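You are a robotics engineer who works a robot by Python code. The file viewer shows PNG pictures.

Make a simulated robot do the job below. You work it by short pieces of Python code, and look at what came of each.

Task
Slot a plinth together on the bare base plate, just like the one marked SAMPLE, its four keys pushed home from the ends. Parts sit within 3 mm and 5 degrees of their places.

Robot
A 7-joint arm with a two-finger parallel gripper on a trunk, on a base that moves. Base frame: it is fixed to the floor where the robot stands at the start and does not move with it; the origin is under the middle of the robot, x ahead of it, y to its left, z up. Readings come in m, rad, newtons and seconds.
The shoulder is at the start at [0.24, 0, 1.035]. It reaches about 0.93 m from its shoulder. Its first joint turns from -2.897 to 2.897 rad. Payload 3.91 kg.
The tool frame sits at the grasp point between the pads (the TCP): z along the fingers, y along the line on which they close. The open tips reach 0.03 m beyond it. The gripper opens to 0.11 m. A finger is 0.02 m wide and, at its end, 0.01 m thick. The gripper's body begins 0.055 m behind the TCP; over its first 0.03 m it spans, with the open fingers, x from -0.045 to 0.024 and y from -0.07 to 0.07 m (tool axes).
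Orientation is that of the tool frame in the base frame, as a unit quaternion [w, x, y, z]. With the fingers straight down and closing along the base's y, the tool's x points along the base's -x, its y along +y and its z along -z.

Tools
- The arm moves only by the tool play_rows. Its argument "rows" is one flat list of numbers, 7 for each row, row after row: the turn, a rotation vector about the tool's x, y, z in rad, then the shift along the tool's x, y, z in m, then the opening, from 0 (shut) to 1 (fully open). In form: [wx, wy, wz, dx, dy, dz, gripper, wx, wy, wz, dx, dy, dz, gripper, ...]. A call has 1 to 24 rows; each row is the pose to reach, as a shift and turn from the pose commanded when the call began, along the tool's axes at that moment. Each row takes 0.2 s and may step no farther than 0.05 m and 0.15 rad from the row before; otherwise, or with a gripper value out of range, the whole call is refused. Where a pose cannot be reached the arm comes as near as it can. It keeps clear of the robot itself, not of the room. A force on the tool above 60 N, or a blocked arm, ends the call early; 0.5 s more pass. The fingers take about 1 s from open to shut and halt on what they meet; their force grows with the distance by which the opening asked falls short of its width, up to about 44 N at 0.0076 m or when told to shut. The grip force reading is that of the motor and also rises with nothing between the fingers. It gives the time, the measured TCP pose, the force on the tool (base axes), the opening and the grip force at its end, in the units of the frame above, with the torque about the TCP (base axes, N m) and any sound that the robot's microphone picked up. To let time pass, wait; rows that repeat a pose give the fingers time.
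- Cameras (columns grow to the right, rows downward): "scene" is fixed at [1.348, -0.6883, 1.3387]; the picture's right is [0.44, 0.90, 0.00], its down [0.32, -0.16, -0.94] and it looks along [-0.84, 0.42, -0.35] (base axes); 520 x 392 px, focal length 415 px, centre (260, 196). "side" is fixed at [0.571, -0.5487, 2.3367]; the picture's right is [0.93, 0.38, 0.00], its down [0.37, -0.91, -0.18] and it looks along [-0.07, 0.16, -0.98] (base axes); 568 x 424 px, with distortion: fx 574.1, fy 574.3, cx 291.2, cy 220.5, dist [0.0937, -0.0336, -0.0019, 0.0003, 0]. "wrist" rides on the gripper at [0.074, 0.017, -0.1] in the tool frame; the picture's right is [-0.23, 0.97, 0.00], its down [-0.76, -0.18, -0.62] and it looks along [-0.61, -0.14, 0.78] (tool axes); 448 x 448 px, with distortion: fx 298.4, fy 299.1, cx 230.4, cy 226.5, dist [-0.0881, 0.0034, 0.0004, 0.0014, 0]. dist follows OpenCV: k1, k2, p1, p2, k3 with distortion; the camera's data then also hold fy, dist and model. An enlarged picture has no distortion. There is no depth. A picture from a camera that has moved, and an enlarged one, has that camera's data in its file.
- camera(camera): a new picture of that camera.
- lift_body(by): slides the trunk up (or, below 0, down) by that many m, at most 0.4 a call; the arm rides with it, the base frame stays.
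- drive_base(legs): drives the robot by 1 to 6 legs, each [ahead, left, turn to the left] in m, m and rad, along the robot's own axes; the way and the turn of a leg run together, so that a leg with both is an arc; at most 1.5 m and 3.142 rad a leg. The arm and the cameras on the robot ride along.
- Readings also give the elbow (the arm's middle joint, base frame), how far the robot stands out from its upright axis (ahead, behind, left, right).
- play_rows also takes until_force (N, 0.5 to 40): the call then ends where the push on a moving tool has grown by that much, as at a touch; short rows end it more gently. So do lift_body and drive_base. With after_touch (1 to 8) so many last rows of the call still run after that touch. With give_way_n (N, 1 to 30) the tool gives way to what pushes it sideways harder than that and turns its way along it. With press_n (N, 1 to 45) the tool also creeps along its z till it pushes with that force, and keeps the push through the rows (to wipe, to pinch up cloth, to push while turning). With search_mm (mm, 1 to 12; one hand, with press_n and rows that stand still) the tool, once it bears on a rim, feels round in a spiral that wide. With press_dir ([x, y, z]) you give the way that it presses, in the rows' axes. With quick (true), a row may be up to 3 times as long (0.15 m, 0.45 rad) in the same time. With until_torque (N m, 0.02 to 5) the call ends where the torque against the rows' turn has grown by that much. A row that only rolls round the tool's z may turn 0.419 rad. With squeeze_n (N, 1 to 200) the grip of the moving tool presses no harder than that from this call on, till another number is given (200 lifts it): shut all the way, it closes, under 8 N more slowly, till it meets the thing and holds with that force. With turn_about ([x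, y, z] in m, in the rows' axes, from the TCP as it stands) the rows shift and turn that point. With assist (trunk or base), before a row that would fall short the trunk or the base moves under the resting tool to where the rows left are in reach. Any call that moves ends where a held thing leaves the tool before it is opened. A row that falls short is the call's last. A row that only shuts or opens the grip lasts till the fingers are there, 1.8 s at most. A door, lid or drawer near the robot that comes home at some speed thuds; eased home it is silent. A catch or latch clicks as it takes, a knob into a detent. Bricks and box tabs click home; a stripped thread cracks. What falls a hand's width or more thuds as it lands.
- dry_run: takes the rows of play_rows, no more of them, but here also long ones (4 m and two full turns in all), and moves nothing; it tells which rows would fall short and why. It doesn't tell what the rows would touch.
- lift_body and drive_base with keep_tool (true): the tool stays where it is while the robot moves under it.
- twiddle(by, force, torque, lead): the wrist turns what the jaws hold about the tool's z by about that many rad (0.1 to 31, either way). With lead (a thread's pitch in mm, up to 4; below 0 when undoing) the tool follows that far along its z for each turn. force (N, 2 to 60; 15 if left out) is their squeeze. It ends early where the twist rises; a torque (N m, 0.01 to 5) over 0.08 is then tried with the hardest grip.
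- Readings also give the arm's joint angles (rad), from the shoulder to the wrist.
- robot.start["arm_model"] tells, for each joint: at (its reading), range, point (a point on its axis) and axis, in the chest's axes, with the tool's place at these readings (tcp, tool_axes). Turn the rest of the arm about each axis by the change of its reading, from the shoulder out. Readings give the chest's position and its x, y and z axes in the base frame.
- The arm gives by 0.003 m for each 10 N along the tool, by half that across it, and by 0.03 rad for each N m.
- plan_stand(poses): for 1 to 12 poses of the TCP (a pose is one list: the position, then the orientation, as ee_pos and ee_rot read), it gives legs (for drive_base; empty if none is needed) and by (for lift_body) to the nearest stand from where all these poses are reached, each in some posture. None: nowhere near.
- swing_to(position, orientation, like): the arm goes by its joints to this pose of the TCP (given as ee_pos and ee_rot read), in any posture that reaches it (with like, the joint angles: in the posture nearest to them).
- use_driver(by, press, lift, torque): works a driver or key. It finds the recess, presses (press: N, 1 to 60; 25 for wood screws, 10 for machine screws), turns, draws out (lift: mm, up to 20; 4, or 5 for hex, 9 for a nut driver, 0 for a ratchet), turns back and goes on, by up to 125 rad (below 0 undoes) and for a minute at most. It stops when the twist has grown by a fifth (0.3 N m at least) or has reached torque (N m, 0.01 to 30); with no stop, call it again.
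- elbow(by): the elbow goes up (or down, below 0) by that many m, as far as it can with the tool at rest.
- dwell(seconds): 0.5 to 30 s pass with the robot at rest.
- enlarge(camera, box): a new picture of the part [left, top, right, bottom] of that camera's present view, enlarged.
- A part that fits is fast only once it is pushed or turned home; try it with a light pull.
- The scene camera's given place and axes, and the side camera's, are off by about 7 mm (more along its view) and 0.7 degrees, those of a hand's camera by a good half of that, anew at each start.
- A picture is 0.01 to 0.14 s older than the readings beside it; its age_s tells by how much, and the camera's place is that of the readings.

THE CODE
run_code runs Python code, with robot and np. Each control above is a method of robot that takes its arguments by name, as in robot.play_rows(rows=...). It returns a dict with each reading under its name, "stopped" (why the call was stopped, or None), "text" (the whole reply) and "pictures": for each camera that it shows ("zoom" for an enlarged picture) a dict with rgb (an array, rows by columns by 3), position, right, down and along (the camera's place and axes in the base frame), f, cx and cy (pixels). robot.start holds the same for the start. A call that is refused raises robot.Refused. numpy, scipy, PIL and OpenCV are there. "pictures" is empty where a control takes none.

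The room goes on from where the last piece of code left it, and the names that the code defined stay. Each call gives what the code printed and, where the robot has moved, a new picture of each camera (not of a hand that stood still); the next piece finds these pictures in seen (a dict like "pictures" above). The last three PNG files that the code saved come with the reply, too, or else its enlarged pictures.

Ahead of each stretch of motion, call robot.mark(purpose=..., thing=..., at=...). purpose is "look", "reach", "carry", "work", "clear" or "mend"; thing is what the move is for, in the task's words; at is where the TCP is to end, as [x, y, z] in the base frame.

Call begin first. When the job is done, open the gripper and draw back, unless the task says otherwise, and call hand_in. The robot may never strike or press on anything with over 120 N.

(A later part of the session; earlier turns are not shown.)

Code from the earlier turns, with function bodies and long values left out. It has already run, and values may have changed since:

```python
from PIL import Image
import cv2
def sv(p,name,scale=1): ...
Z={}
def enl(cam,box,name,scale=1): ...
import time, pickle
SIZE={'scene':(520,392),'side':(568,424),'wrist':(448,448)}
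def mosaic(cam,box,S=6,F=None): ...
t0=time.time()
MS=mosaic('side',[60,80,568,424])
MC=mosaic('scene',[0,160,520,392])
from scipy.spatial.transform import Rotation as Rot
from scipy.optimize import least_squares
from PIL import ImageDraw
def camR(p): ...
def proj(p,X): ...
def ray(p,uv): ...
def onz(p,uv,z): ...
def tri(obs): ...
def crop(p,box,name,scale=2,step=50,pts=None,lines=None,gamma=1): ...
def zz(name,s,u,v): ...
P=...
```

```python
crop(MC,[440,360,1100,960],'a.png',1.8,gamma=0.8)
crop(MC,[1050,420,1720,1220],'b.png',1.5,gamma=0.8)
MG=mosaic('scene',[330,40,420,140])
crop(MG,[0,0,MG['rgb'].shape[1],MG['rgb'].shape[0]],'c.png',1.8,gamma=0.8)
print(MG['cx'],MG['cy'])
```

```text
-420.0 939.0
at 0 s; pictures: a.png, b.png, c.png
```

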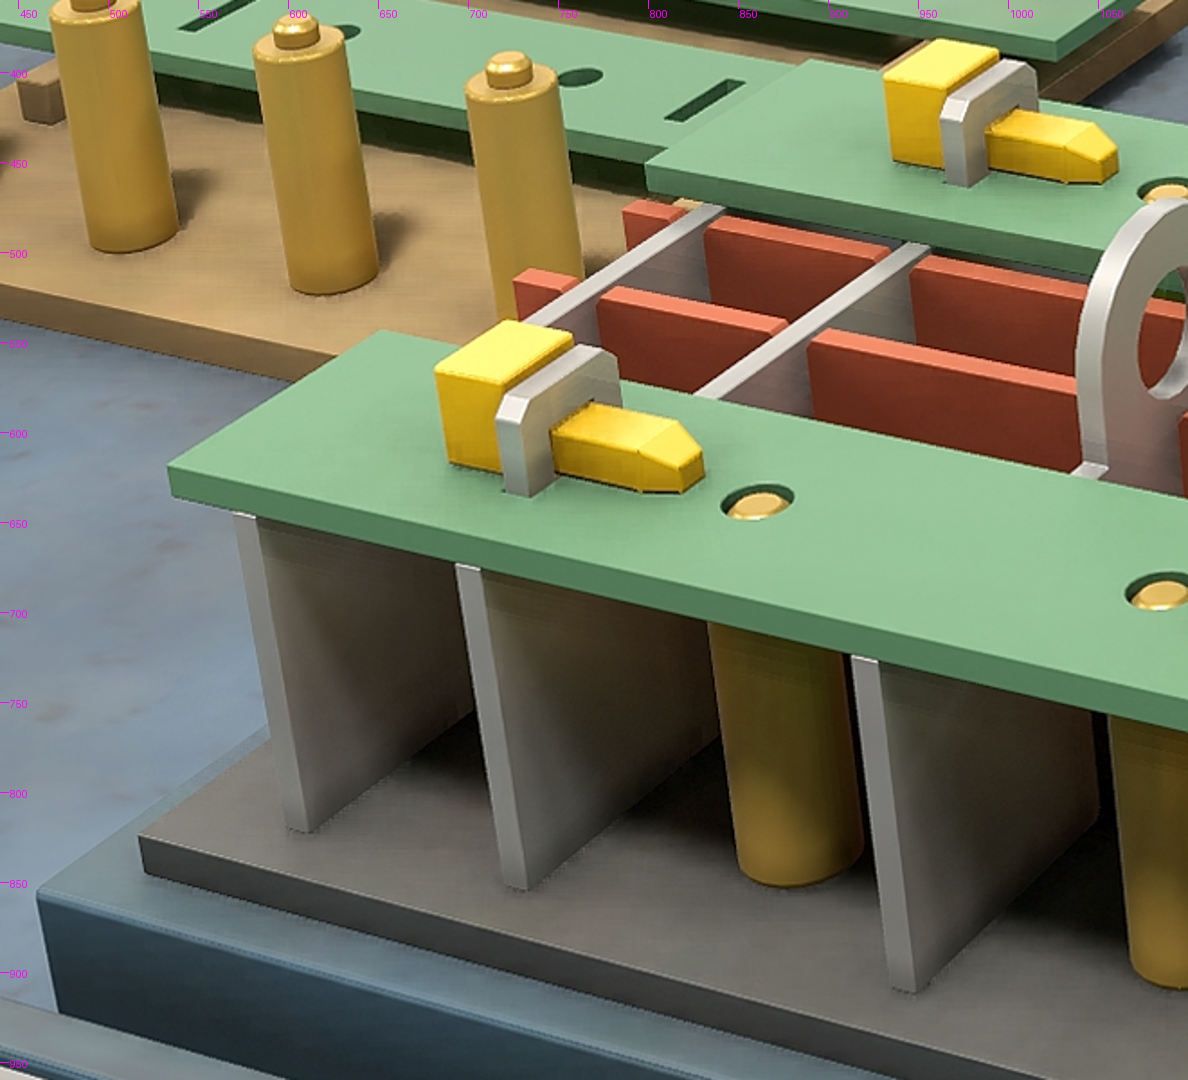

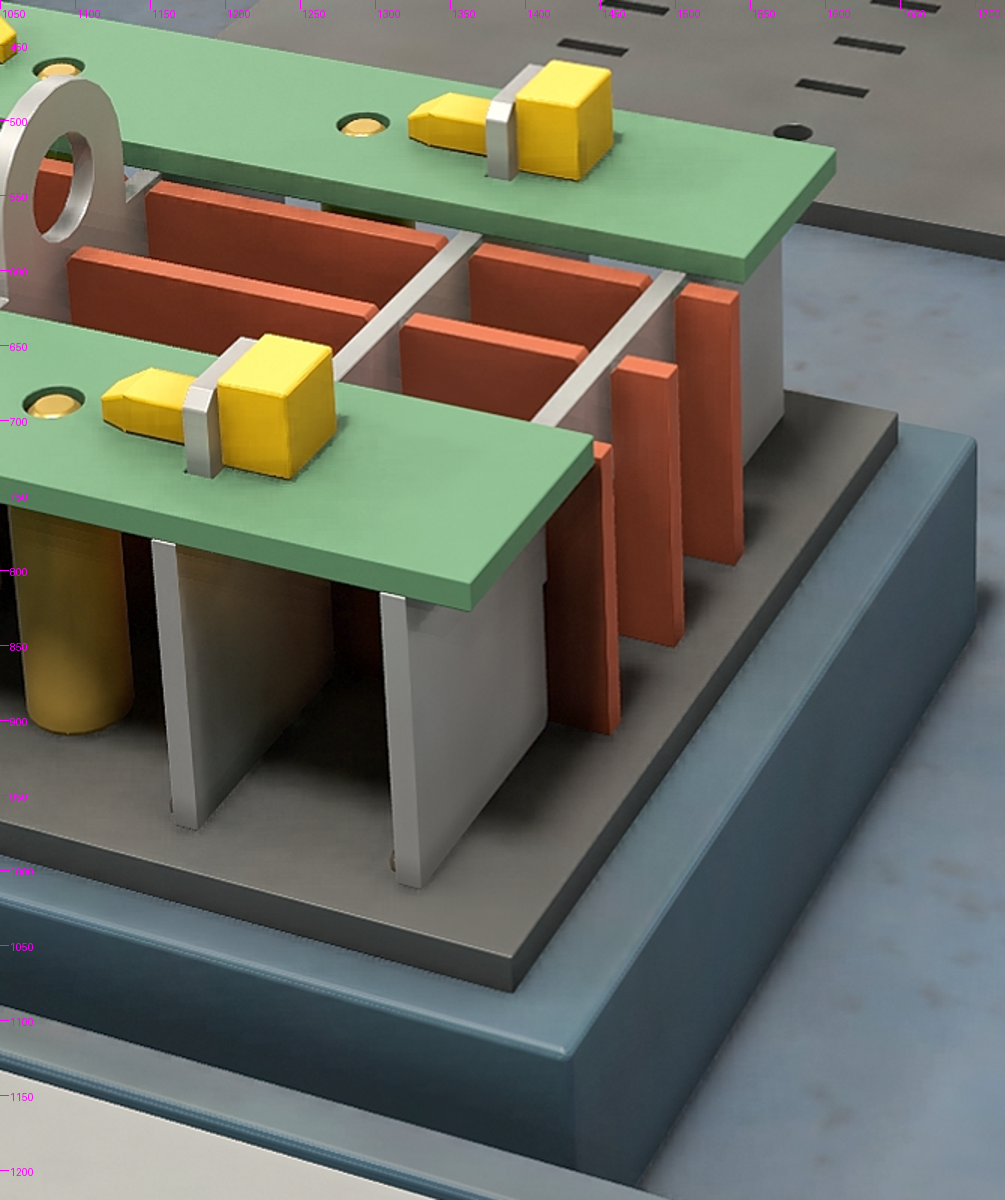

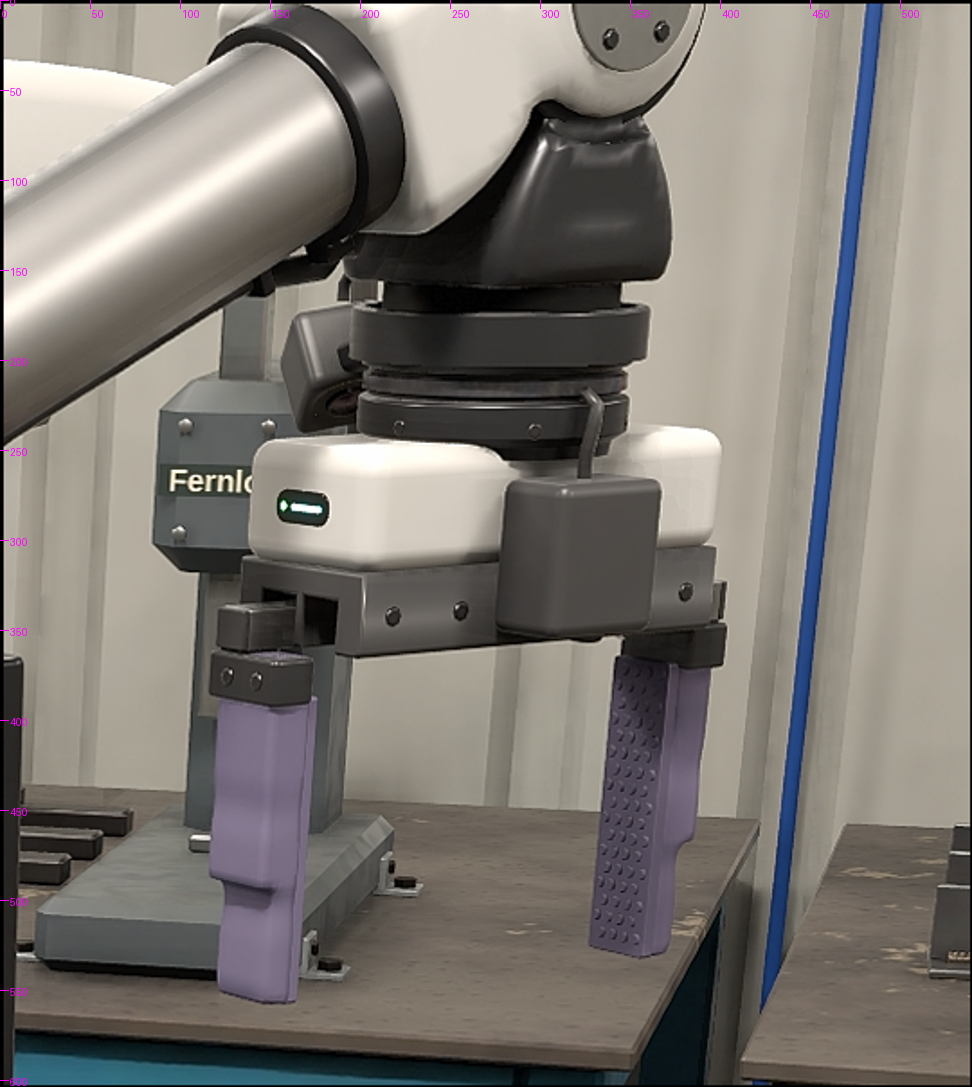

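```python
def adj(p,d):
    q=dict(p); R=camR(p)@Rot.from_rotvec(d[3:6]).as_matrix().T
    q['position']=np.array(p['position'])+d[:3]; q['right'],q['down'],q['along']=R
    return q
def tomos(M,o):
    p,uv=o
    return np.array([(uv[0]-p['cx'])/p['f']*M['f']+M['cx'],(uv[1]-p['cy'])/p['f']*M['f']+M['cy']])
PP={k:(tomos(MS,o[0]),tomos(MC,o[1])) for k,o in P.items()}
groups=[['base_FL','base_corner2','hole_a','hole_d'],['g1','g2','g3','g4','g5'],['red3L','red3R','red1L','red1R'],['post1','post4'],['gs1','gs2']]
keys=list(PP)
X0=np.array([tri(P[k])[0] for k in keys])
def res(x):
    s=adj(MS,x[:6]); c=adj(MC,x[6:12]); X=x[12:].reshape(-1,3)
    r=[(proj(s,X)-np.array([PP[k][0] for k in keys])).ravel(),(proj(c,X)-np.array([PP[k][1] for k in keys])).ravel()]
    r.append(x[:12]/np.array([.005]*3+[.008]*3+[.005]*3+[.008]*3))
    for g in groups:
        z=np.array([X[keys.index(k),2] for k in g]); r.append((z-z.mean())/0.0003)
    return np.concatenate(r)
s=least_squares(res,np.r_[np.zeros(12),X0.ravel()],loss='soft_l1',x_scale=0.001)
print(s.x[:12]); X=s.x[12:].reshape(-1,3)
for k,x in zip(keys,X): print(k,x)
print(np.round(res(s.x)[:72],1))
dS0,dC0=s.x[:6],s.x[6:12]
S1=adj(MS,dS0);C1=adj(MC,dC0)
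XX=dict(zip(keys,X))
for a,b in [('g1','g2'),('g2','g3'),('g2','g4'),('red3L','red3R'),('red1L','red1R'),('red1L','red3L'),('post1','post4')]:
    d=XX[b]-XX[a]; print(a,b,np.linalg.norm(d),np.degrees(np.arctan2(d[1],d[0])))
```

```text
[-0.0032  0.0057 -0.0033 -0.0039 -0.0003  0.0098  0.0032 -0.0057  0.0033 -0.011   0.0119  0.0003]
base_FL [ 0.2864 -0.2886  0.8732]
base_corner2 [ 0.6261 -0.2396  0.873 ]
hole_a [ 0.3888 -0.2441  0.8732]
hole_d [ 0.5233 -0.2843  0.8732]
g1 [ 0.6478 -0.6832  0.9885]
g2 [ 0.8489 -0.5063  0.9885]
g3 [ 0.8157 -0.4699  0.9886]
g4 [ 0.7375 -0.3806  0.9885]
g5 [ 0.7706 -0.4173  0.9885]
sb [ 0.6467 -0.6972  0.922 ]
red3L [ 0.7635 -0.275   0.9358]
red3R [ 0.9657 -0.0995  0.9364]
red1L [ 0.5988 -0.0879  0.9359]
red1R [0.8005 0.0873 0.9362]
post1 [ 0.2597 -0.7153  0.9412]
post4 [ 0.3941 -0.5975  0.941 ]
gs1 [ 0.1018 -0.6041  0.8933]
gs2 [ 0.3343 -0.464   0.893 ]
[-0.7  0.6  0.3  0.3 -0.1 -0.3 -0.4  0.3 -0.3  0.7  1.9 -2.5 -0.8  0.5 -0.6  0.6  2.8 -2.1 -0.3  0.8 -0.2  1.6 -0.  -0.8 -0.3  0.8 -0.  -0.4  0.3 -1.4  0.2
 -0.1 -0.2 -0.3  1.1 -0.7  1.8  0.1 -0.  -1.2 -0.1  0.7  0.4  0.   0.6 -0.  -1.5  0.   0.6  0.1  0.6 -0.1 -4.   0.1  0.6 -0.   0.7 -2.5 -0.2  1.3  0.8 -2.5
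 -0.2  1.1 -1.3  0.5 -0.3 -0.4 -0.   1.8 -9.5 -0.9]
g1 g2 0.26781926926581495 41.335484478350885
g2 g3 0.04925382779374469 132.2986951527014
g2 g4 0.16797803640704115 131.55722489463622
red3L red3R 0.26782336132479895 40.958805086735
red1L red1R 0.2671557241688233 40.982490022504884
red1L red3L 0.24923337925712677 -48.66141931413305
post1 post4 0.17865473634849208 41.22086685292464
at 0 s; pictures: none, as the robot has not moved
```

```python
def onplane(p,uv,P0,n):
    d=ray(p,uv); return p['position']+d*((np.array(P0)-p['position'])@n)/(d@n)
def fr(yaw): 
    return np.array([np.cos(yaw),np.sin(yaw),0]),np.array([-np.sin(yaw),np.cos(yaw),0])
u,w=fr(np.radians(41.0))
A=lambda x,y:(1900+x/1.8,300+y/1.8); B=lambda x,y:(2380+x/1.8,340+y/1.8)
c3=(XX['red3L']+XX['red3R'])/2
def rp(uv,c):
    X=onplane(C1,uv,c,w)-c; return np.round(np.array([X@u,X[2]])*1000,1)
for n,uv in [('BL',A(46,878)),('TL',A(57,597)),('s1a',A(115,754)),('s1b',A(148,758)),('s2a',A(362,803)),('s2b',A(396,807)),('s3a',A(798,888)),('s3b',A(833,893)),('tab a',A(523,976)),('tab b',A(638,1002)),('tab bot',A(530,1019)),('tab bot',A(628,1031)),('ch',A(116,605)),('ch',A(122,613)),('s4a',B(400,907)),('s4b',B(439,912)),('s5a',B(696,964)),('s5b',B(737,971)),('TR',B(849,826)),('BR',B(790,1138)),('tab',B(100,996)),('tab',B(222,1022)),('blocktop',A(392,914)),('blockbot',A(381,1048))]:
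    print(n,rp(uv,c3))
print('ring')
c=c3+w*0.0415
for n,uv in [('TL',A(378,539)),('TR',B(508,639)),('r1',A(729,598)),('r2',B(122,572)),('top',A(870,440)),('holeL',A(800,540)),('holeR',A(932,555)),('holeB',A(868,608)),('holeT',A(868,493))]: print(n,rp(uv,c))
print('eye')
c=c3+w*0.083
for n,uv in [('TL',A(419,439)),('TR',B(507,524)),('e1',A(487,449)),('e2',A(614,470)),('etop',A(510,349)),('etop',A(608,364)),('ech',A(494,363)),('h',A(526,384)),('h',A(586,392)),('h',A(522,433)),('h',A(582,442)),('e3',B(288,488)),('e4',B(430,512))]: print(n,rp(uv,c))
print('base')
zb=0.8732
hs=[(364,247),(461,529),(641,468)]
def sp(name,s,x,y,z): return onz(S1,tomos(MS,zz(name,s,x,y)),z)
cb=(sp('sd_base',1.8,364,247,zb)+sp('sd_base',1.8,641,468,zb))/2; print(cb)
for q in [(82,250),(229,699),(927,464),(364,247),(461,529),(641,468),(350,247),(378,247),(361,319),(411,302),(416,316),(366,333),(385,389),(410,459),(565,329),(589,399),(644,396)]:
    X=sp('sd_base',1.8,*q,zb)-cb; print(q,np.round(np.array([X@u,X@w])*1000,1))
print('green')
zg=0.893
cg=(sp('sd_left',2.2,298,487,zg)+sp('sd_left',2.2,837,408,zg))/2; print(cg)
for q in [(298,487),(324,580),(837,408),(809,315),(497,470),(639,423),(486,470),(508,470),(413,473),(425,469),(438,516),(426,519),(698,378),(722,420),(344,648),(370,743),(889,568),(859,474),(544,632),(688,583)]:
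    X=sp('sd_left',2.2,*q,zg)-cg; print(q,np.round(np.array([X@u,X@w])*1000,1))
crop(MS,[330,590,1000,900],'a.png',2)
```

```text
BL [-134.3  -61.3]
TL [-134.4   -2.2]
s1a [-122.5  -32.2]
s1b [-116.4  -31.7]
s2a [-77.6 -32.2]
s2b [-71.6 -31.7]
s3a [ -2.8 -32. ]
s3b [  3.  -31.6]
tab a [-47.3 -60.9]
tab b [-27.3 -61.3]
tab bot [-45.5 -69.5]
tab bot [-28.5 -67.7]
ch [-123.5   -1.6]
ch [-122.4   -3. ]
s4a [ 71.8 -31.8]
s4b [ 77.7 -31.3]
s5a [116.4 -31.6]
s5b [122.4 -31.4]
TR [134.2  -1.1]
BR [134.3 -60.5]
tab [ 27.3 -60.9]
tab [ 47.1 -61. ]
blocktop [-71.  -53.7]
blockbot [-71.2 -82.2]
ring
TL [-84.7  -1.9]
TR [84.3 -1.4]
r1 [-22.   -1.4]
r2 [21.8 -1.6]
top [-1.2 34.3]
holeL [-11.   12.6]
holeR [11.2 14. ]
holeB [1.6 1.5]
holeT [-0.5 24. ]
eye
TL [-84.9  -1.7]
TR [84.  -1.3]
e1 [-72.   -1.4]
e2 [-48.2  -1.3]
etop [-69.2  20.4]
etop [-51.   20.5]
ech [-71.9  17. ]
h [-65.7  13.6]
h [-54.6  14. ]
h [-65.7   3.2]
h [-54.5   3.4]
e3 [47.3 -1.4]
e4 [71.2 -1.4]
base
[ 0.4561 -0.2642  0.8732]
(82, 250) [-143.7   93.1]
(229, 699) [-142.7  -94.9]
(927, 464) [144.3 -92.9]
(364, 247) [-37.7  59.2]
(461, 529) [-36.7 -59.9]
(641, 468) [ 37.7 -59.2]
(350, 247) [-42.9  60.9]
(378, 247) [-32.4  57.4]
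(361, 319) [-47.8  31.9]
(411, 302) [-27.   32.2]
(416, 316) [-26.9  26.2]
(366, 333) [-47.7  25.9]
(385, 389) [-47.5   2.2]
(410, 459) [-46.9 -27.4]
(565, 329) [27.1  2.8]
(589, 399) [ 27.1 -26.7]
(644, 396) [ 48.  -32.4]
green
[ 0.2179 -0.5343  0.893 ]
(298, 487) [-133.5   23.4]
(324, 580) [-133.4  -25.2]
(837, 408) [133.5 -23.4]
(809, 315) [133.9  26.1]
(497, 470) [-36.9   0.3]
(639, 423) [37.1  0.6]
(486, 470) [-42.1   2. ]
(508, 470) [-31.7  -1.4]
(413, 473) [-77.1  12.1]
(425, 469) [-70.9  12.1]
(438, 516) [-71.1 -12.5]
(426, 519) [-77.1 -12.1]
(698, 378) [71.7 13. ]
(722, 420) [ 77. -11.]
(344, 648) [-132.8  -60.6]
(370, 743) [-133.  -109.3]
(889, 568) [ 134.5 -107.8]
(859, 474) [134.2 -58.5]
(544, 632) [-36.8 -84.2]
(688, 583) [ 37.7 -83.5]
at 0 s; pictures: a.png
```

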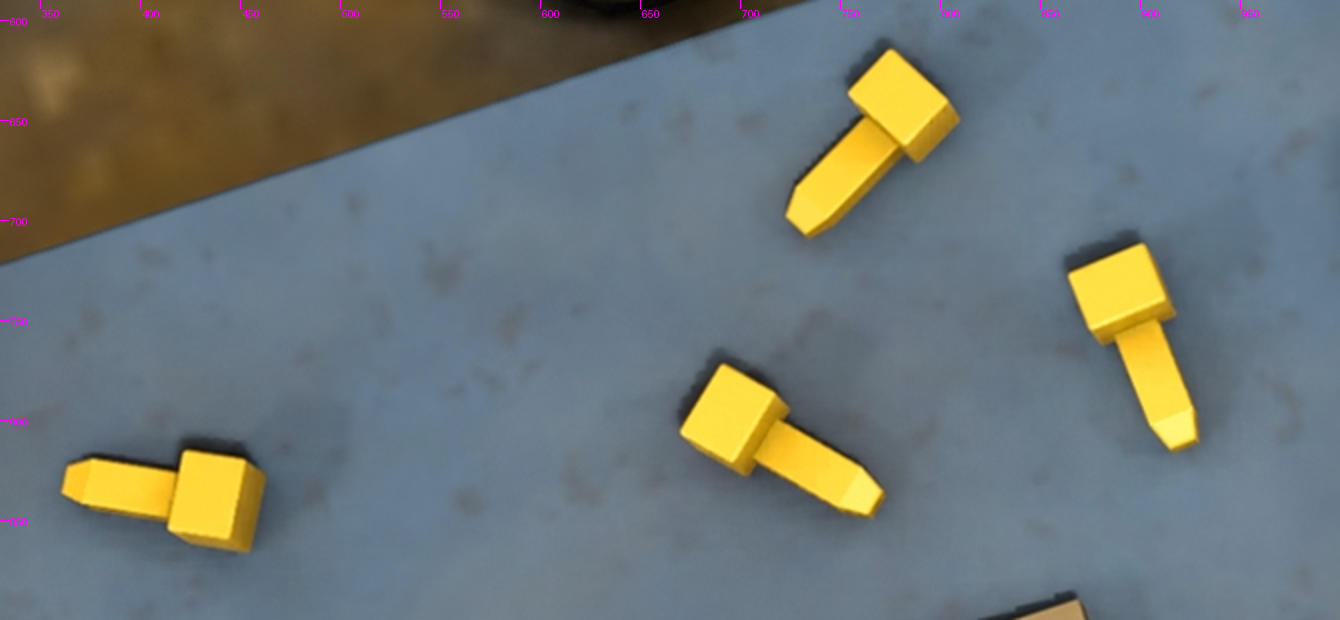

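```python
lib=r'''
import numpy as np, cv2
from scipy.ndimage import map_coordinates
from scipy.spatial.transform import Rotation as Rot
from scipy.optimize import least_squares
# all model parameters in mm and degrees; geometry in m
def circ(cx,cy,r,n=16,a0=0,a1=2*np.pi,end=False):
    a=np.linspace(a0,a1,n,endpoint=end); return np.c_[cx+r*np.cos(a),cy+r*np.sin(a)]
def rect(cx,cy,l,w): return np.array([[cx-l/2,cy-w/2],[cx+l/2,cy-w/2],[cx+l/2,cy+w/2],[cx-l/2,cy+w/2]])
class Prism:
    # loops in (a,b) plane in mm, extruded n0..n1 along n; T: 4x4 (columns a,b,n,origin[m])
    def __init__(s,name,loops,n0,n1,T,smooth=(),edges=True,cyl=None):
        s.name,s.loops,s.n0,s.n1,s.T,s.smooth,s.use,s.cyl=name,loops,n0,n1,T,smooth,edges,cyl
    def W(s,ab,n): return (np.c_[ab,np.full(len(ab),n)]*1e-3)@s.T[:3,:3].T+s.T[:3,3]
    def edges(s,C):
        E=[]
        if not s.use: return np.zeros((0,2,3))
        for i,L in enumerate(s.loops):
            a=s.W(L,s.n0); b=s.W(L,s.n1); r=np.r_[1:len(L),0]
            E+=[np.stack([a,a[r]],1),np.stack([b,b[r]],1)]
            if i not in s.smooth:
                d1=L[r]-L; d0=L-np.roll(L,1,0)
                ang=np.abs(np.arctan2(d0[:,0]*d1[:,1]-d0[:,1]*d1[:,0],(d0*d1).sum(1)))
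                k=ang>0.5
                E.append(np.stack([a,b],1)[k])
        if s.cyl:
            c=(C-s.T[:3,3])@s.T[:3,:3]*1e3; d=np.hypot(c[0],c[1]); th=np.arctan2(c[1],c[0]); al=np.arccos(min(1,s.cyl/d))
            L=s.cyl*np.array([[np.cos(th+al),np.sin(th+al)],[np.cos(th-al),np.sin(th-al)]])
            E.append(np.stack([s.W(L,s.n0),s.W(L,s.n1)],1))
        return np.concatenate(E)
    def inside(s,q):
        ins=np.zeros(len(q),bool)
        for L in s.loops:
            a=L[None]; b=np.roll(L,-1,0)[None]; x=q[:,0:1]; y=q[:,1:2]
            with np.errstate(all='ignore'):
                c=((a[...,1]>y)!=(b[...,1]>y))&(x<(b[...,0]-a[...,0])*(y-a[...,1])/(b[...,1]-a[...,1])+a[...,0])
            ins^=(c.sum(1)%2==1)
        return ins
    def hides(s,X,C,eps=0.5):
        p=(X-s.T[:3,3])@s.T[:3,:3]*1e3; c=(C-s.T[:3,3])@s.T[:3,:3]*1e3
        d=c-p; Ln=np.linalg.norm(d,axis=1); d=d/Ln[:,None]; d[np.abs(d)<1e-9]=1e-9
        lo=np.r_[s.loops[0].min(0),min(s.n0,s.n1)]+0.02; hi=np.r_[s.loops[0].max(0),max(s.n0,s.n1)]-0.02
        t0=(lo-p)/d; t1=(hi-p)/d
        ta=np.maximum(np.minimum(t0,t1).max(1),eps); tb=np.minimum(np.maximum(t0,t1).min(1),Ln)
        k=np.where(tb>ta)[0]; out=np.zeros(len(X),bool)
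        if len(k):
            for f in (0.01,0.12,0.3,0.5,0.7,0.88,0.99):
                t=ta[k]+(tb[k]-ta[k])*f
                out[k]|=s.inside((p[k]+d[k]*t[:,None])[:,:2])
        return out
def pose(x,y,z,yaw,rx=0,ry=0):
    T=np.eye(4); c,s=np.cos(np.radians(yaw)),np.sin(np.radians(yaw))
    R=np.array([[c,-s,0],[s,c,0],[0,0,1]])
    if rx or ry: R=R@Rot.from_rotvec(np.radians([rx,ry,0])).as_matrix()
    T[:3,:3]=R; T[:3,3]=np.array([x,y,z])*1e-3; return T
UP=np.array([[1,0,0,0],[0,0,-1,0],[0,1,0,0],[0,0,0,1.]])   # a=x, b=z, n=-y
def m_base(D,T,name):  # origin: middle of top face
    L=[rect(0,0,D['BL'],D['BW'])]
    for su in (-1,1):
        for k in (-1,0,1): L.append(rect(su*D['TU'],k*D['PW'],D['BSL'],D['BSW']))
    for su in (-1,1):
        for k in (-1,1): L.append(circ(su*D['TU'],k*D['EW'],D['BHR']))
    return [Prism(name,L,-D['BT'],0,T,smooth=(7,8,9,10))]
def m_red(D,T,name):   # origin: middle of lower edge; x along
    h=D['H']; l=D['RL']/2; sw=D['SW']/2; c=D['CH']; P=[[-l,0]]
    for u in (-D['TU'],D['TU']):
        t=D['TW']/2; th=D['TH']
        P+=[[u-t,0],[u-t,-th+c],[u-t+c,-th],[u+t-c,-th],[u+t,-th+c],[u+t,0]]
    P+=[[l,0],[l,h]]
    for u in (D['U2'],D['U1'],0,-D['U1'],-D['U2']):
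        P+=[[u+sw+c,h],[u+sw,h-c],[u+sw,D['SD']],[u-sw,D['SD']],[u-sw,h-c],[u-sw-c,h]]
    P+=[[-l,h]]
    return [Prism(name,[np.array(P)],-D['T']/2,D['T']/2,T@UP)]
def m_cross(D,T,name,kind):
    h=D['H']; l=D['CL']/2; sw=D['SW']/2; c=D['CH']; P=[[-l,0]]; holes=[]; sm=()
    for u in (-D['PW'],0,D['PW']):
        P+=[[u-sw-c,0],[u-sw,c],[u-sw,D['CSD']],[u+sw,D['CSD']],[u+sw,c],[u+sw+c,0]]
    P+=[[l,0],[l,h]]
    if kind=='eye':
        e=D['EL']/2; eh=h+D['EH']; ec=D['EC']
        for u in (D['EW'],-D['EW']):
            P+=[[u+e,h],[u+e,eh-ec],[u+e-ec,eh],[u-e+ec,eh],[u-e,eh-ec],[u-e,h]]
            holes.append(rect(u,h+(D['E0']+D['E1'])/2,D['EHW'],D['E1']-D['E0']))
    if kind=='ring':
        P+=[[D['RR'],h]]+circ(0,h+D['RZ'],D['RR'],17,0,np.pi,True).tolist()+[[-D['RR'],h]]
        holes.append(circ(0,h+D['RZ'],D['RH'],24)); sm=(1,)
    P+=[[-l,h]]
    return [Prism(name,[np.array(P)]+holes,-D['T']/2,D['T']/2,T@UP,smooth=sm)]
def m_green(D,T,name): # origin: middle of the underside
    L=[rect(0,0,D['GL'],D['GW'])]+[rect(s*D['U1'],0,D['GSW'],D['GSL']) for s in (-1,1)]+[circ(s*D['TU'],0,D['GHR']) for s in (-1,1)]
    return [Prism(name,L,0,D['GT'],T,smooth=(3,4))]
def m_post(D,T,name):  # origin: lower shoulder
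    return [Prism(name,[circ(0,0,D['PR'],24)],0.5,D['PH']-0.5,T,smooth=(0,),cyl=D['PR']),Prism(name+'_pin',[circ(0,0,D['PPR'],16)],D['PH'],D['PH']+D['PPH'],T,smooth=(0,),cyl=D['PPR'])]
def m_key(D,T,name):   # origin: foot of the head's front face; x toward the tip
    s=D['KSW']/2
    return [Prism(name,[rect(-D['KL']/2,0,D['KL'],D['KW'])],0,D['KH'],T),
            Prism(name+'_sh',[np.array([[0,-s],[D['KSL'],-s],[D['KSL'],s],[0,s]])],0,D['KSH'],T),
            Prism(name+'_tip',[np.array([[D['KSL'],-s],[D['KTL'],-D['KTW']/2],[D['KTL'],D['KTW']/2],[D['KSL'],s]])],0,D['KTH'],T)]
def m_part(D,kind,T,name):
    if kind in('plain','eye','ring'): return m_cross(D,T,name,kind)
    return {'base':m_base,'red':m_red,'green':m_green,'post':m_post,'key':m_key}[kind](D,T,name)
def m_grip(D,T,gap,edges=True):
    out=[]; g=gap*500+D.get('FG',0)
    for s in (-1,1):
        out.append(Prism('finger',[rect(0,s*(g+D['FT']/2),D['FW'],D['FT'])],-55,D['FZ'],T,edges=edges))
        out.append(Prism('fback',[rect(0,s*(g+9),23,18)],-55,1,T,edges=False))
    out.append(Prism('body',[rect(0,0,48,142)],-100,-55,T,edges=False))
    out.append(Prism('body2',[rect(-34,0,24,50)],-100,-55,T,edges=False))
    out.append(Prism('wristb',[circ(0,0,50,8)],-260,-102,T,edges=False))
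    return out
def camR(p):
    R=np.array([p['right'],p['down'],p['along']],float)
    U,_,Vt=np.linalg.svd(R); return U@Vt
def pj(cam,X):
    C,R,f,cx,cy=cam; c=(X-C)@R.T
    return np.c_[f*c[:,0]/c[:,2]+cx,f*c[:,1]/c[:,2]+cy]
def all_edges(objs,C):
    E=[o.edges(C) for o in objs]
    return np.concatenate(E),np.concatenate([np.full(len(e),i) for i,e in enumerate(E)])
def sample_edges(objs,cam,shape,step=10,minlen=3.0,maxn=40):
    E,oi=all_edges(objs,cam[0])
    ok=(((E-cam[0])@cam[1][2])>0.02).all(1)
    a=pj(cam,E[:,0]); b=pj(cam,E[:,1]); L=np.linalg.norm(b-a,axis=1)
    n=np.where(ok&(L>=minlen),np.clip(np.round(L/step),1,maxn),0).astype(int)
    ei=np.repeat(np.arange(len(E)),n); t=np.concatenate([(np.arange(k)+0.5)/k for k in n if k]) if n.sum() else np.zeros(0)
    X=E[ei,0]+(E[ei,1]-E[ei,0])*t[:,None]; uv=pj(cam,X)
    k=(uv[:,0]>12)&(uv[:,1]>12)&(uv[:,0]<shape[1]-12)&(uv[:,1]<shape[0]-12)
    ei,t,X,uv=ei[k],t[k],X[k],uv[k]
    vis=np.ones(len(X),bool)
    for o in objs:
        idx=np.where(vis)[0]
        if len(idx): vis[idx[o.hides(X[idx],cam[0])]]=False
    ei,t,X,uv=ei[vis],t[vis],X[vis],uv[vis]
    d=(b-a)[ei]/L[ei,None]
    return dict(ei=ei,t=t,X=X,uv=uv,d=d,n=np.c_[-d[:,1],d[:,0]],L=L[ei],oi=oi[ei])
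def find_edges(img,S,R,thr=2.5):
    uv,n,d=S['uv'],S['n'],S['d']
    s=np.arange(-R-2,R+2.01,0.5); al=np.array([-1,-0.5,0,0.5,1.])
    hl=np.clip(S['L']*0.25,0.5,4)
    P=uv[:,None,None,:]+n[:,None,None,:]*s[None,:,None,None]+d[:,None,None,:]*(al[None,None,:,None]*hl[:,None,None,None])
    V=np.stack([map_coordinates(img[...,c],[P[...,1]-0.5,P[...,0]-0.5],order=1,mode='nearest') for c in range(3)],-1).mean(2)
    G=np.linalg.norm(V[:,4:]-V[:,:-4],axis=-1)/2; sg=s[2:-2]
    pk=np.zeros_like(G,bool); pk[:,1:-1]=(G[:,1:-1]>=G[:,:-2])&(G[:,1:-1]>G[:,2:])
    gm=G.max(1,keepdims=True)
    sc=np.where(pk&(G>thr)&(G>0.3*gm),np.sqrt(G)*np.exp(-0.5*(sg[None]/(0.5*R))**2),0)
    j=sc.argmax(1); i=np.arange(len(uv)); ok=sc[i,j]>0; j=np.clip(j,1,G.shape[1]-2)
    den=G[i,j-1]-2*G[i,j]+G[i,j+1]; den[den==0]=-1
    off=sg[j]+0.5*np.clip(0.5*(G[i,j-1]-G[i,j+1])/den,-1,1)
    return ok,off,G[i,j]
def prep(v):
    if 'img' not in v: v['img']=cv2.GaussianBlur(v['rgb'].astype(np.float32),(0,0),0.7)
    return v['img']
def fit(P,free,views,build,camf,Rs=(6,4,3),prior=None,step=10,sig=1.0,verbose=True,only=None,inner=3):
    # P: dict of parameters; build(P,view)->prisms; camf(P,view)->camera
    P=dict(P); prior=prior or {}
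    for R in Rs:
        obs=[]
        for v in views:
            objs=build(P,v); cam=camf(P,v); S=sample_edges(objs,cam,v['rgb'].shape,step*v.get('stepk',1))
            if len(S['uv'])==0: continue
            ok,off,g=find_edges(prep(v),S,R*v.get('Rk',1))
            if only: ok&=np.array([only(objs[i].name,v) for i in S['oi']])
            if 'mask' in v: ok&=v['mask'](S['uv'])
            if ok.sum()==0: continue
            obs.append((v,S['ei'][ok],S['t'][ok],S['n'][ok],(S['uv']+S['n']*off[:,None])[ok],np.array([objs[i].name for i in S['oi'][ok]])))
        def rv(Q,o):
            v,ei,t,n,m,_=o; cam=camf(Q,v); E,_=all_edges(build(Q,v),cam[0])
            X=E[ei,0]+(E[ei,1]-E[ei,0])*t[:,None]
            return ((pj(cam,X)-m)*n).sum(1)
        class Tr(dict):
            def __getitem__(s,k): s.used.add(k); return dict.__getitem__(s,k)
            def get(s,k,d=None): s.used.add(k); return dict.get(s,k,d)
        Js=[]; r0s=[]
        for o in obs:
            Q=Tr(P); Q.used=set(); r0=rv(Q,o); J=np.zeros((len(r0),len(free)))
            for j,k in enumerate(free):
                if k in Q.used:
                    Q2=dict(P); Q2[k]+=0.01; J[:,j]=(rv(Q2,o)-r0)/0.01
            Js.append(J); r0s.append(r0)
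        J=np.concatenate(Js); r0=np.concatenate(r0s)
        wv=np.concatenate([np.full(len(r),o[0].get('w',1.)) for r,o in zip(r0s,obs)])
        rk=np.concatenate([np.full(len(r),o[0].get('Rk',1.)) for r,o in zip(r0s,obs)])
        pm=np.array([prior.get(k,(P[k],20))[0]-P[k] for k in free]); pw=np.array([1/prior.get(k,(0,20))[1]**2 for k in free])
        dx=np.zeros(len(free))
        for it in range(12):
            r=r0+J@dx; c=max(sig,R*0.5*0.75**it)*rk
            w=wv/(1+(r/c)**2)**2/(2*sig*rk)**2
            Hs=J.T@(J*w[:,None])+np.diag(pw); dx=np.linalg.solve(Hs,-J.T@(w*r0)+pw*pm)
        for k,d in zip(free,dx): P[k]+=d
    r=r0+J@dx; sd=dict(zip(free,np.sqrt(np.diag(np.linalg.inv(Hs)))))
    if verbose:
        i=0
        for o,rr in zip(obs,r0s):
            q=r[i:i+len(rr)]; i+=len(rr); print('  view',o[0].get('id'),'n',len(q),'med|r| %.2f'%np.median(np.abs(q)),'inl %.2f'%np.mean(np.abs(q)<1.5*o[0].get('Rk',1)))
    return P,sd
'''
open('lib.py','w').write(lib); exec(lib)
D=dict(BL=290,BW=190,BT=8,TU=37.5,PW=30,BSL=21,BSW=6,EW=60,BHR=5.5,H=60,RL=270,SW=6,CH=1.5,TW=20,TH=7.5,U1=75,U2=120,SD=30,T=5,CL=170,CSD=30,EL=24,EH=22,EC=3,E0=5,E1=15.3,EHW=11,RR=22,RZ=14,RH=11,GL=270,GW=50,GT=6,GSW=6,GSL=25,GHR=5.5,PR=10,PH=60,PPR=5,PPH=4,KL=14,KW=18,KH=18,KSW=10,KSH=8,KSL=22,KTL=28,KTW=6,KTH=5,FW=20,FT=10,FZ=30,FG=0)
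Pm={k:float(v) for k,v in D.items()}
def setp(n,x,y,z,yaw,rx=0.,ry=0.):
    for k,v in zip(('x','y','z','yaw','rx','ry'),(x,y,z,yaw,rx,ry)): Pm[n+'.'+k]=float(v)
Pm['zt']=865.; Pm['zrack']=876.; Pm['zgreen']=887.; Pm['zpost']=877.
setp('base',456.1,-264.2,0,41.5)
cs=(XX['g1']+XX['g4'])/2*1000; setp('sample',cs[0],cs[1],922.3,41.4)
rk=['plain1','red1','plain2','eye1','red2','eye2','ring','red3']
for i,n in enumerate(rk):
    c=(c3+w*(0.0025+0.0415*(7-i)))*1000; setp(n,c[0],c[1],0,41.0)
setp('green1',217.9,-534.3,0,41.3); c=(cg-w*0.084+u*0.0005)*1000; setp('green2',c[0],c[1],0,41.3)
for i in range(4):
    c=(XX['post1']+(XX['post4']-XX['post1'])*i/3)*1000; setp('post%d'%(i+1),c[0],c[1],0,0)
K=lambda x,y:(330+x/2,590+y/2)
for i,(hd,tp) in enumerate([((881,131),(797,226)),((1124,318),(1187,444)),((757,428),(877,506)),((174,488),(63,480))]):
    a=onz(S1,K(*hd),0.883); b=onz(S1,K(*tp),0.869); setp('key%d'%(i+1),a[0]*1000,a[1]*1000,0,np.degrees(np.arctan2(*(b-a)[1::-1]))); print(i+1,a,Pm['key%d.yaw'%(i+1)])
for n,d in (('side',dS0),('scene',dC0),('wrist',np.zeros(6))):
    for j in range(6): Pm['%s.%d'%(n,j)]=d[j]*1000 if j<3 else np.degrees(d[j])
def kind_of(n): return n.rstrip('0123456789')
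def T0(P,n):
    k=kind_of(n)
    z={'base':lambda:P['zt']+P['BT'],'sample':lambda:0,'green':lambda:P['zgreen'],'post':lambda:P['zpost'],'key':lambda:P['zt']}.get(k,lambda:P['zrack'])()
    return pose(P[n+'.x'],P[n+'.y'],z+P[n+'.z'],P[n+'.yaw'],P[n+'.rx'],P[n+'.ry'])
def slots(P):
    H=P['H']; S={}
    for i,k in enumerate((1,0,-1)): S['R%d'%i]=('red',pose(0,k*P['PW'],0,0))
    for i,(uu,k) in enumerate([(-P['U2'],'plain'),(-P['U1'],'eye'),(0,'ring'),(P['U1'],'eye'),(P['U2'],'plain')]): S['C%d'%i]=(k,pose(uu,0,0,-90))
    for i,(a,b) in enumerate([(1,1),(-1,1),(1,-1),(-1,-1)]):
        S['P%d'%i]=('post',pose(a*P['TU'],b*P['EW'],0,0))
        S['K%d'%i]=('key',pose(a*(P['U1']+P['T']/2+P.get('KG',0)),b*P['EW'],H+P['GT'],180 if a>0 else 0))
    for i,b in enumerate((1,-1)): S['G%d'%i]=('green',pose(0,b*P['EW'],H,0))
    return S
Pm['KG']=0.
PARTS=rk+['green1','green2']+['post%d'%i for i in (1,2,3,4)]+['key%d'%i for i in (1,2,3,4)]
def build0(P,v):
    o=m_base(P,T0(P,'base'),'base')
    for n in v.get('parts',PARTS): o+=m_part(P,kind_of(n),T0(P,n),n)
    if v.get('sample',True):
        Ts=T0(P,'sample'); o+=m_base(P,Ts,'s_base')
        for k,(kd,T) in slots(P).items(): o+=m_part(P,kd,Ts@T,'s_'+k)
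    if 'tcp' in v: o+=m_grip(P,toolT(P,v),v['gap'],edges=v.get('fedges',False))
    return o
def dT(P,n):
    d=[P.get('%s.%d'%(n,j),0.) for j in range(6)]
    T=np.eye(4); T[:3,:3]=Rot.from_rotvec(np.radians(d[3:])).as_matrix(); T[:3,3]=np.array(d[:3])*1e-3; return T
def toolT(P,v): return v['tcp']@dT(P,v.get('pid','none'))
def camf(P,v):
    if 'R0' not in v: v['R0']=camR(v)
    d=dT(P,v['cam'])
    if v['cam']=='wrist':
        T=toolT(P,v)@d@TWC
        return (T[:3,3],T[:3,:3].T,v['f']*(1+P.get('wf',0)*0.01),v['cx'],v['cy'])
    return (v['position']+d[:3,3],v['R0']@d[:3,:3].T,v['f']*(1+P.get(v['cam']+'f',0)*0.01),v['cx'],v['cy'])
MS.update(cam='side',id='MS0',stepk=1.2); MC.update(cam='scene',id='MC0',stepk=1.2)
def overlay(P,v,box,name,scale=2,build=None,gamma=1):
    S=sample_edges((build or build0)(P,v),camf(P,v),v['rgb'].shape,step=4/scale*1.5,maxn=600,minlen=0.5)
    if box is None: box=[0,0,v['rgb'].shape[1],v['rgb'].shape[0]]
    crop(v,box,name,scale,step=100,gamma=gamma)
    im=np.array(Image.open(name)); q=np.floor((S['uv']-np.array([int(box[0]),int(box[1])]))*scale).astype(int)
    k=(q[:,0]>=0)&(q[:,1]>=0)&(q[:,0]<im.shape[1]-1)&(q[:,1]<im.shape[0]-1)
    im[q[k,1],q[k,0]]=(0,255,255); im[q[k,1],q[k,0]+1]=(0,255,255)
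    Image.fromarray(im).save(name)
t0=time.time()
overlay(Pm,MC,[250,200,1750,1150],'a.png',1); overlay(Pm,MS,[250,550,1150,1700],'b.png',1.1); overlay(Pm,MS,[1800,150,2750,1100],'c.png',1.2)
print(time.time()-t0)
```

```text
1 [ 0.1954 -0.3351  0.883 ] -115.7013843724503
2 [ 0.2606 -0.3525  0.883 ] -41.14746299923067
3 [ 0.1978 -0.4047  0.883 ] -8.837576066914826
4 [ 0.0881 -0.4646  0.883 ] -165.94121229779284
5.764793395996094
at 0 s; pictures: a.png, b.png, c.png
```

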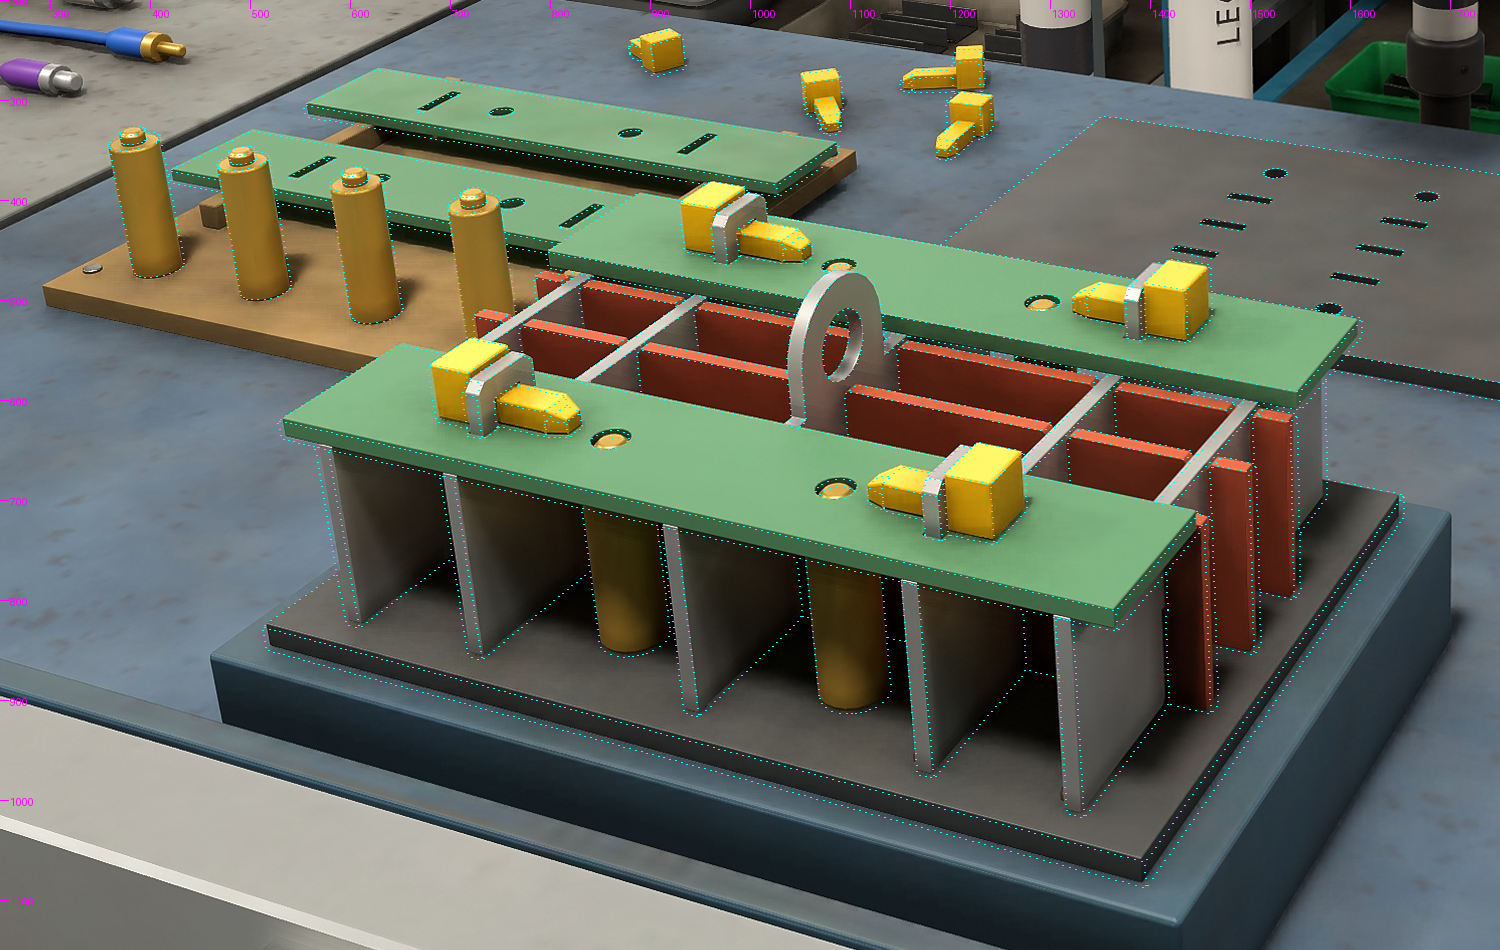

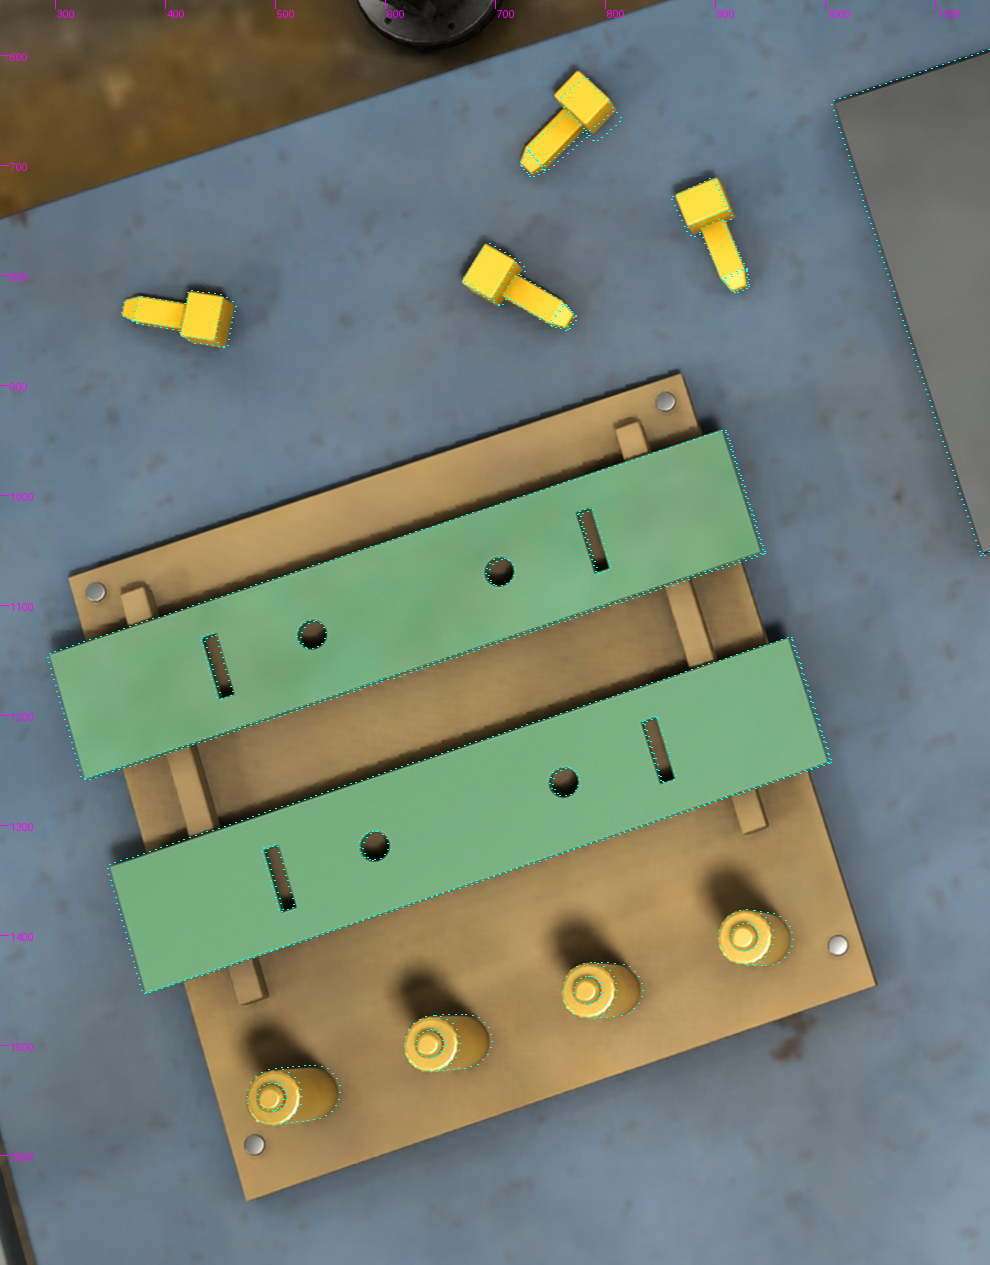

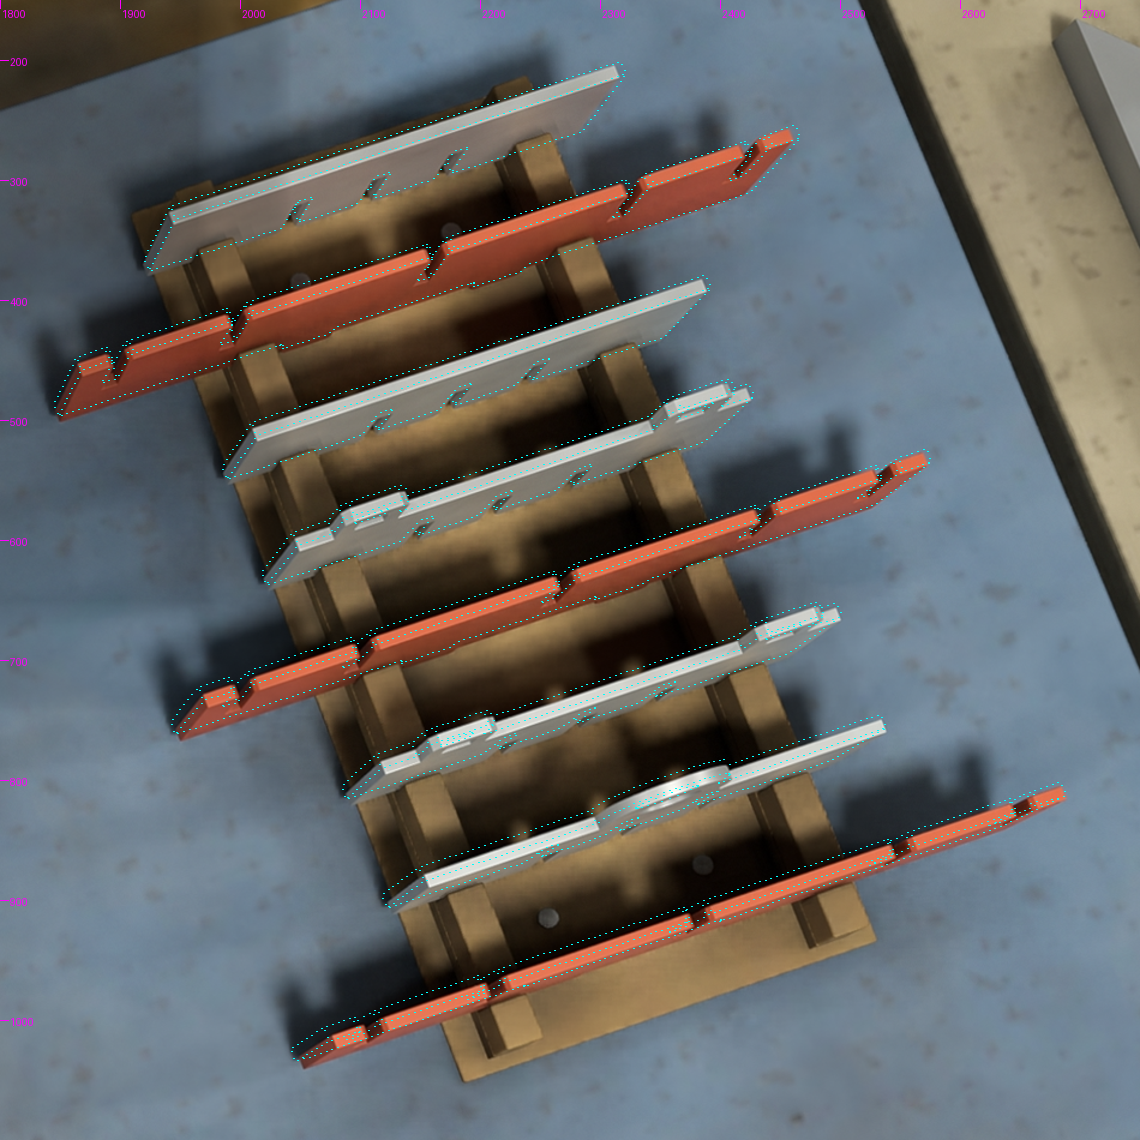

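```python
for n in rk:
    Pm[n+'.x']-=w[0]*1.3; Pm[n+'.y']-=w[1]*1.3
campar=lambda n:['%s.%d'%(n,j) for j in range(6)]
posepar=[n+'.'+k for n in PARTS+['base','sample'] for k in ('x','y','yaw') if not (n.startswith('post') and k=='yaw')]+['sample.z','zt','zrack','zgreen','zpost']
prior={}
for n,sp_,sr in (('side',5,0.5),('scene',5,0.5),('wrist',3,0.3)):
    for j in range(6): prior['%s.%d'%(n,j)]=(0,sp_ if j<3 else sr)
t0=time.time()
Pm,sd=fit(Pm,posepar+campar('side')+campar('scene'),[MS,MC],build0,camf,Rs=(8,6,5,4),prior=prior)
print(time.time()-t0)
dims=[k for k in D if k not in('RL','FW','FT','FZ','FG','CH','EC','PPH','KTH','KTW')]+['KG']
for k in dims: prior[k]=(Pm[k],1.5)
Pm,sd=fit(Pm,posepar+dims+campar('side')+campar('scene'),[MS,MC],build0,camf,Rs=(4,3,2.5),prior=prior)
print(time.time()-t0)
print({k:round(Pm[k],2) for k in dims})
print({k:round(Pm[k],2) for k in posepar+campar('side')+campar('scene')})
```

```text
view MS0 n 4302 med|r| 0.30 inl 0.90
  view MC0 n 4130 med|r| 0.33 inl 0.95
9.802655935287476
  view MS0 n 4294 med|r| 0.22 inl 0.92
  view MC0 n 4109 med|r| 0.30 inl 0.97
20.127344369888306
{'BL': np.float64(289.83), 'BW': np.float64(190.35), 'BT': np.float64(8.03), 'TU': np.float64(37.51), 'PW': np.float64(30.06), 'BSL': np.float64(21.28), 'BSW': np.float64(5.98), 'EW': np.float64(60.05), 'BHR': np.float64(5.57), 'H': np.float64(59.61), 'SW': np.float64(5.9), 'TW': np.float64(19.82), 'TH': np.float64(8.67), 'U1': np.float64(75.06), 'U2': np.float64(120.08), 'SD': np.float64(29.28), 'T': np.float64(4.93), 'CL': np.float64(169.95), 'CSD': np.float64(30.38), 'EL': np.float64(23.94), 'EH': np.float64(22.04), 'E0': np.float64(4.95), 'E1': np.float64(15.37), 'EHW': np.float64(11.22), 'RR': np.float64(21.93), 'RZ': np.float64(14.1), 'RH': np.float64(11.15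), 'GL': np.float64(269.84), 'GW': np.float64(50.0), 'GT': np.float64(6.12), 'GSW': np.float64(6.02), 'GSL': np.float64(24.81), 'GHR': np.float64(5.78), 'PR': np.float64(9.92), 'PH': np.float64(60.21), 'PPR': np.float64(5.11), 'KL': np.float64(13.65), 'KW': np.float64(17.68), 'KH': np.float64(17.73), 'KSW': np.float64(10.02), 'KSH': np.float64(8.02), 'KSL': np.float64(22.21), 'KTL': np.float64(28.24), 'KG': np.float64(0.63)}
{'plain1.x': np.float64(667.59), 'plain1.y': np.float64(40.0), 'plain1.yaw': np.float64(41.36), 'red1.x': np.float64(695.38), 'red1.y': np.float64(8.44), 'red1.yaw': np.float64(41.38), 'plain2.x': np.float64(723.21), 'plain2.y': np.float64(-23.17), 'plain2.yaw': np.float64(41.36), 'eye1.x': np.float64(750.99), 'eye1.y': np.float64(-54.75), 'eye1.yaw': np.float64(41.35), 'red2.x': np.float64(778.78), 'red2.y': np.float64(-86.22), 'red2.yaw': np.float64(41.38), 'eye2.x': np.float64(806.56), 'eye2.y': np.float64(-117.8), 'eye2.yaw': np.float64(41.36), 'ring.x': np.float64(834.36), 'ring.y': np.float64(-149.29), 'ring.yaw': np.float64(41.36), 'red3.x': np.float64(862.12), 'red3.y': np.float64(-180.83), 'red3.yaw': np.float64(41.38), 'green1.x': np.float64(209.29), 'green1.y': np.float64(-530.21), 'green1.yaw': np.float64(41.41), 'green2.x': np.float64(265.56), 'green2.y': np.float64(-594.06), 'green2.yaw': np.float64(41.38), 'post1.x': np.float64(250.95), 'post1.y': np.float64(-713.75), 'post2.x': np.float64(296.05), 'post2.y': np.float64(-674.03), 'post3.x': np.float64(341.21), 'post3.y': np.float64(-634.3), 'post4.x': np.float64(386.44), 'post4.y': np.float64(-594.6), 'key1.x': np.float64(184.24), 'key1.y': np.float64(-327.14), 'key1.yaw': np.float64(-110.35), 'key2.x': np.float64(252.76), 'key2.y': np.float64(-345.82), 'key2.yaw': np.float64(-44.71),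 'key3.x': np.float64(188.28), 'key3.y': np.float64(-399.77), 'key3.yaw': np.float64(-7.35), 'key4.x': np.float64(78.39), 'key4.y': np.float64(-459.94), 'key4.yaw': np.float64(-166.77), 'base.x': np.float64(450.1), 'base.y': np.float64(-258.21), 'base.yaw': np.float64(41.39), 'sample.x': np.float64(688.61), 'sample.y': np.float64(-528.63), 'sample.yaw': np.float64(41.37), 'sample.z': np.float64(915.87), 'zt': np.float64(857.04), 'zrack': np.float64(869.53), 'zgreen': np.float64(879.06), 'zpost': np.float64(866.99), 'side.0': np.float64(-3.55), 'side.1': np.float64(4.25), 'side.2': np.float64(0.12), 'side.3': np.float64(-0.02), 'side.4': np.float64(0.19), 'side.5': np.float64(0.51), 'scene.0': np.float64(3.9), 'scene.1': np.float64(-4.6), 'scene.2': np.float64(-0.13), 'scene.3': np.float64(-0.52), 'scene.4': np.float64(0.59), 'scene.5': np.float64(0.01)}
at 0 s; pictures: none, as the robot has not moved
```

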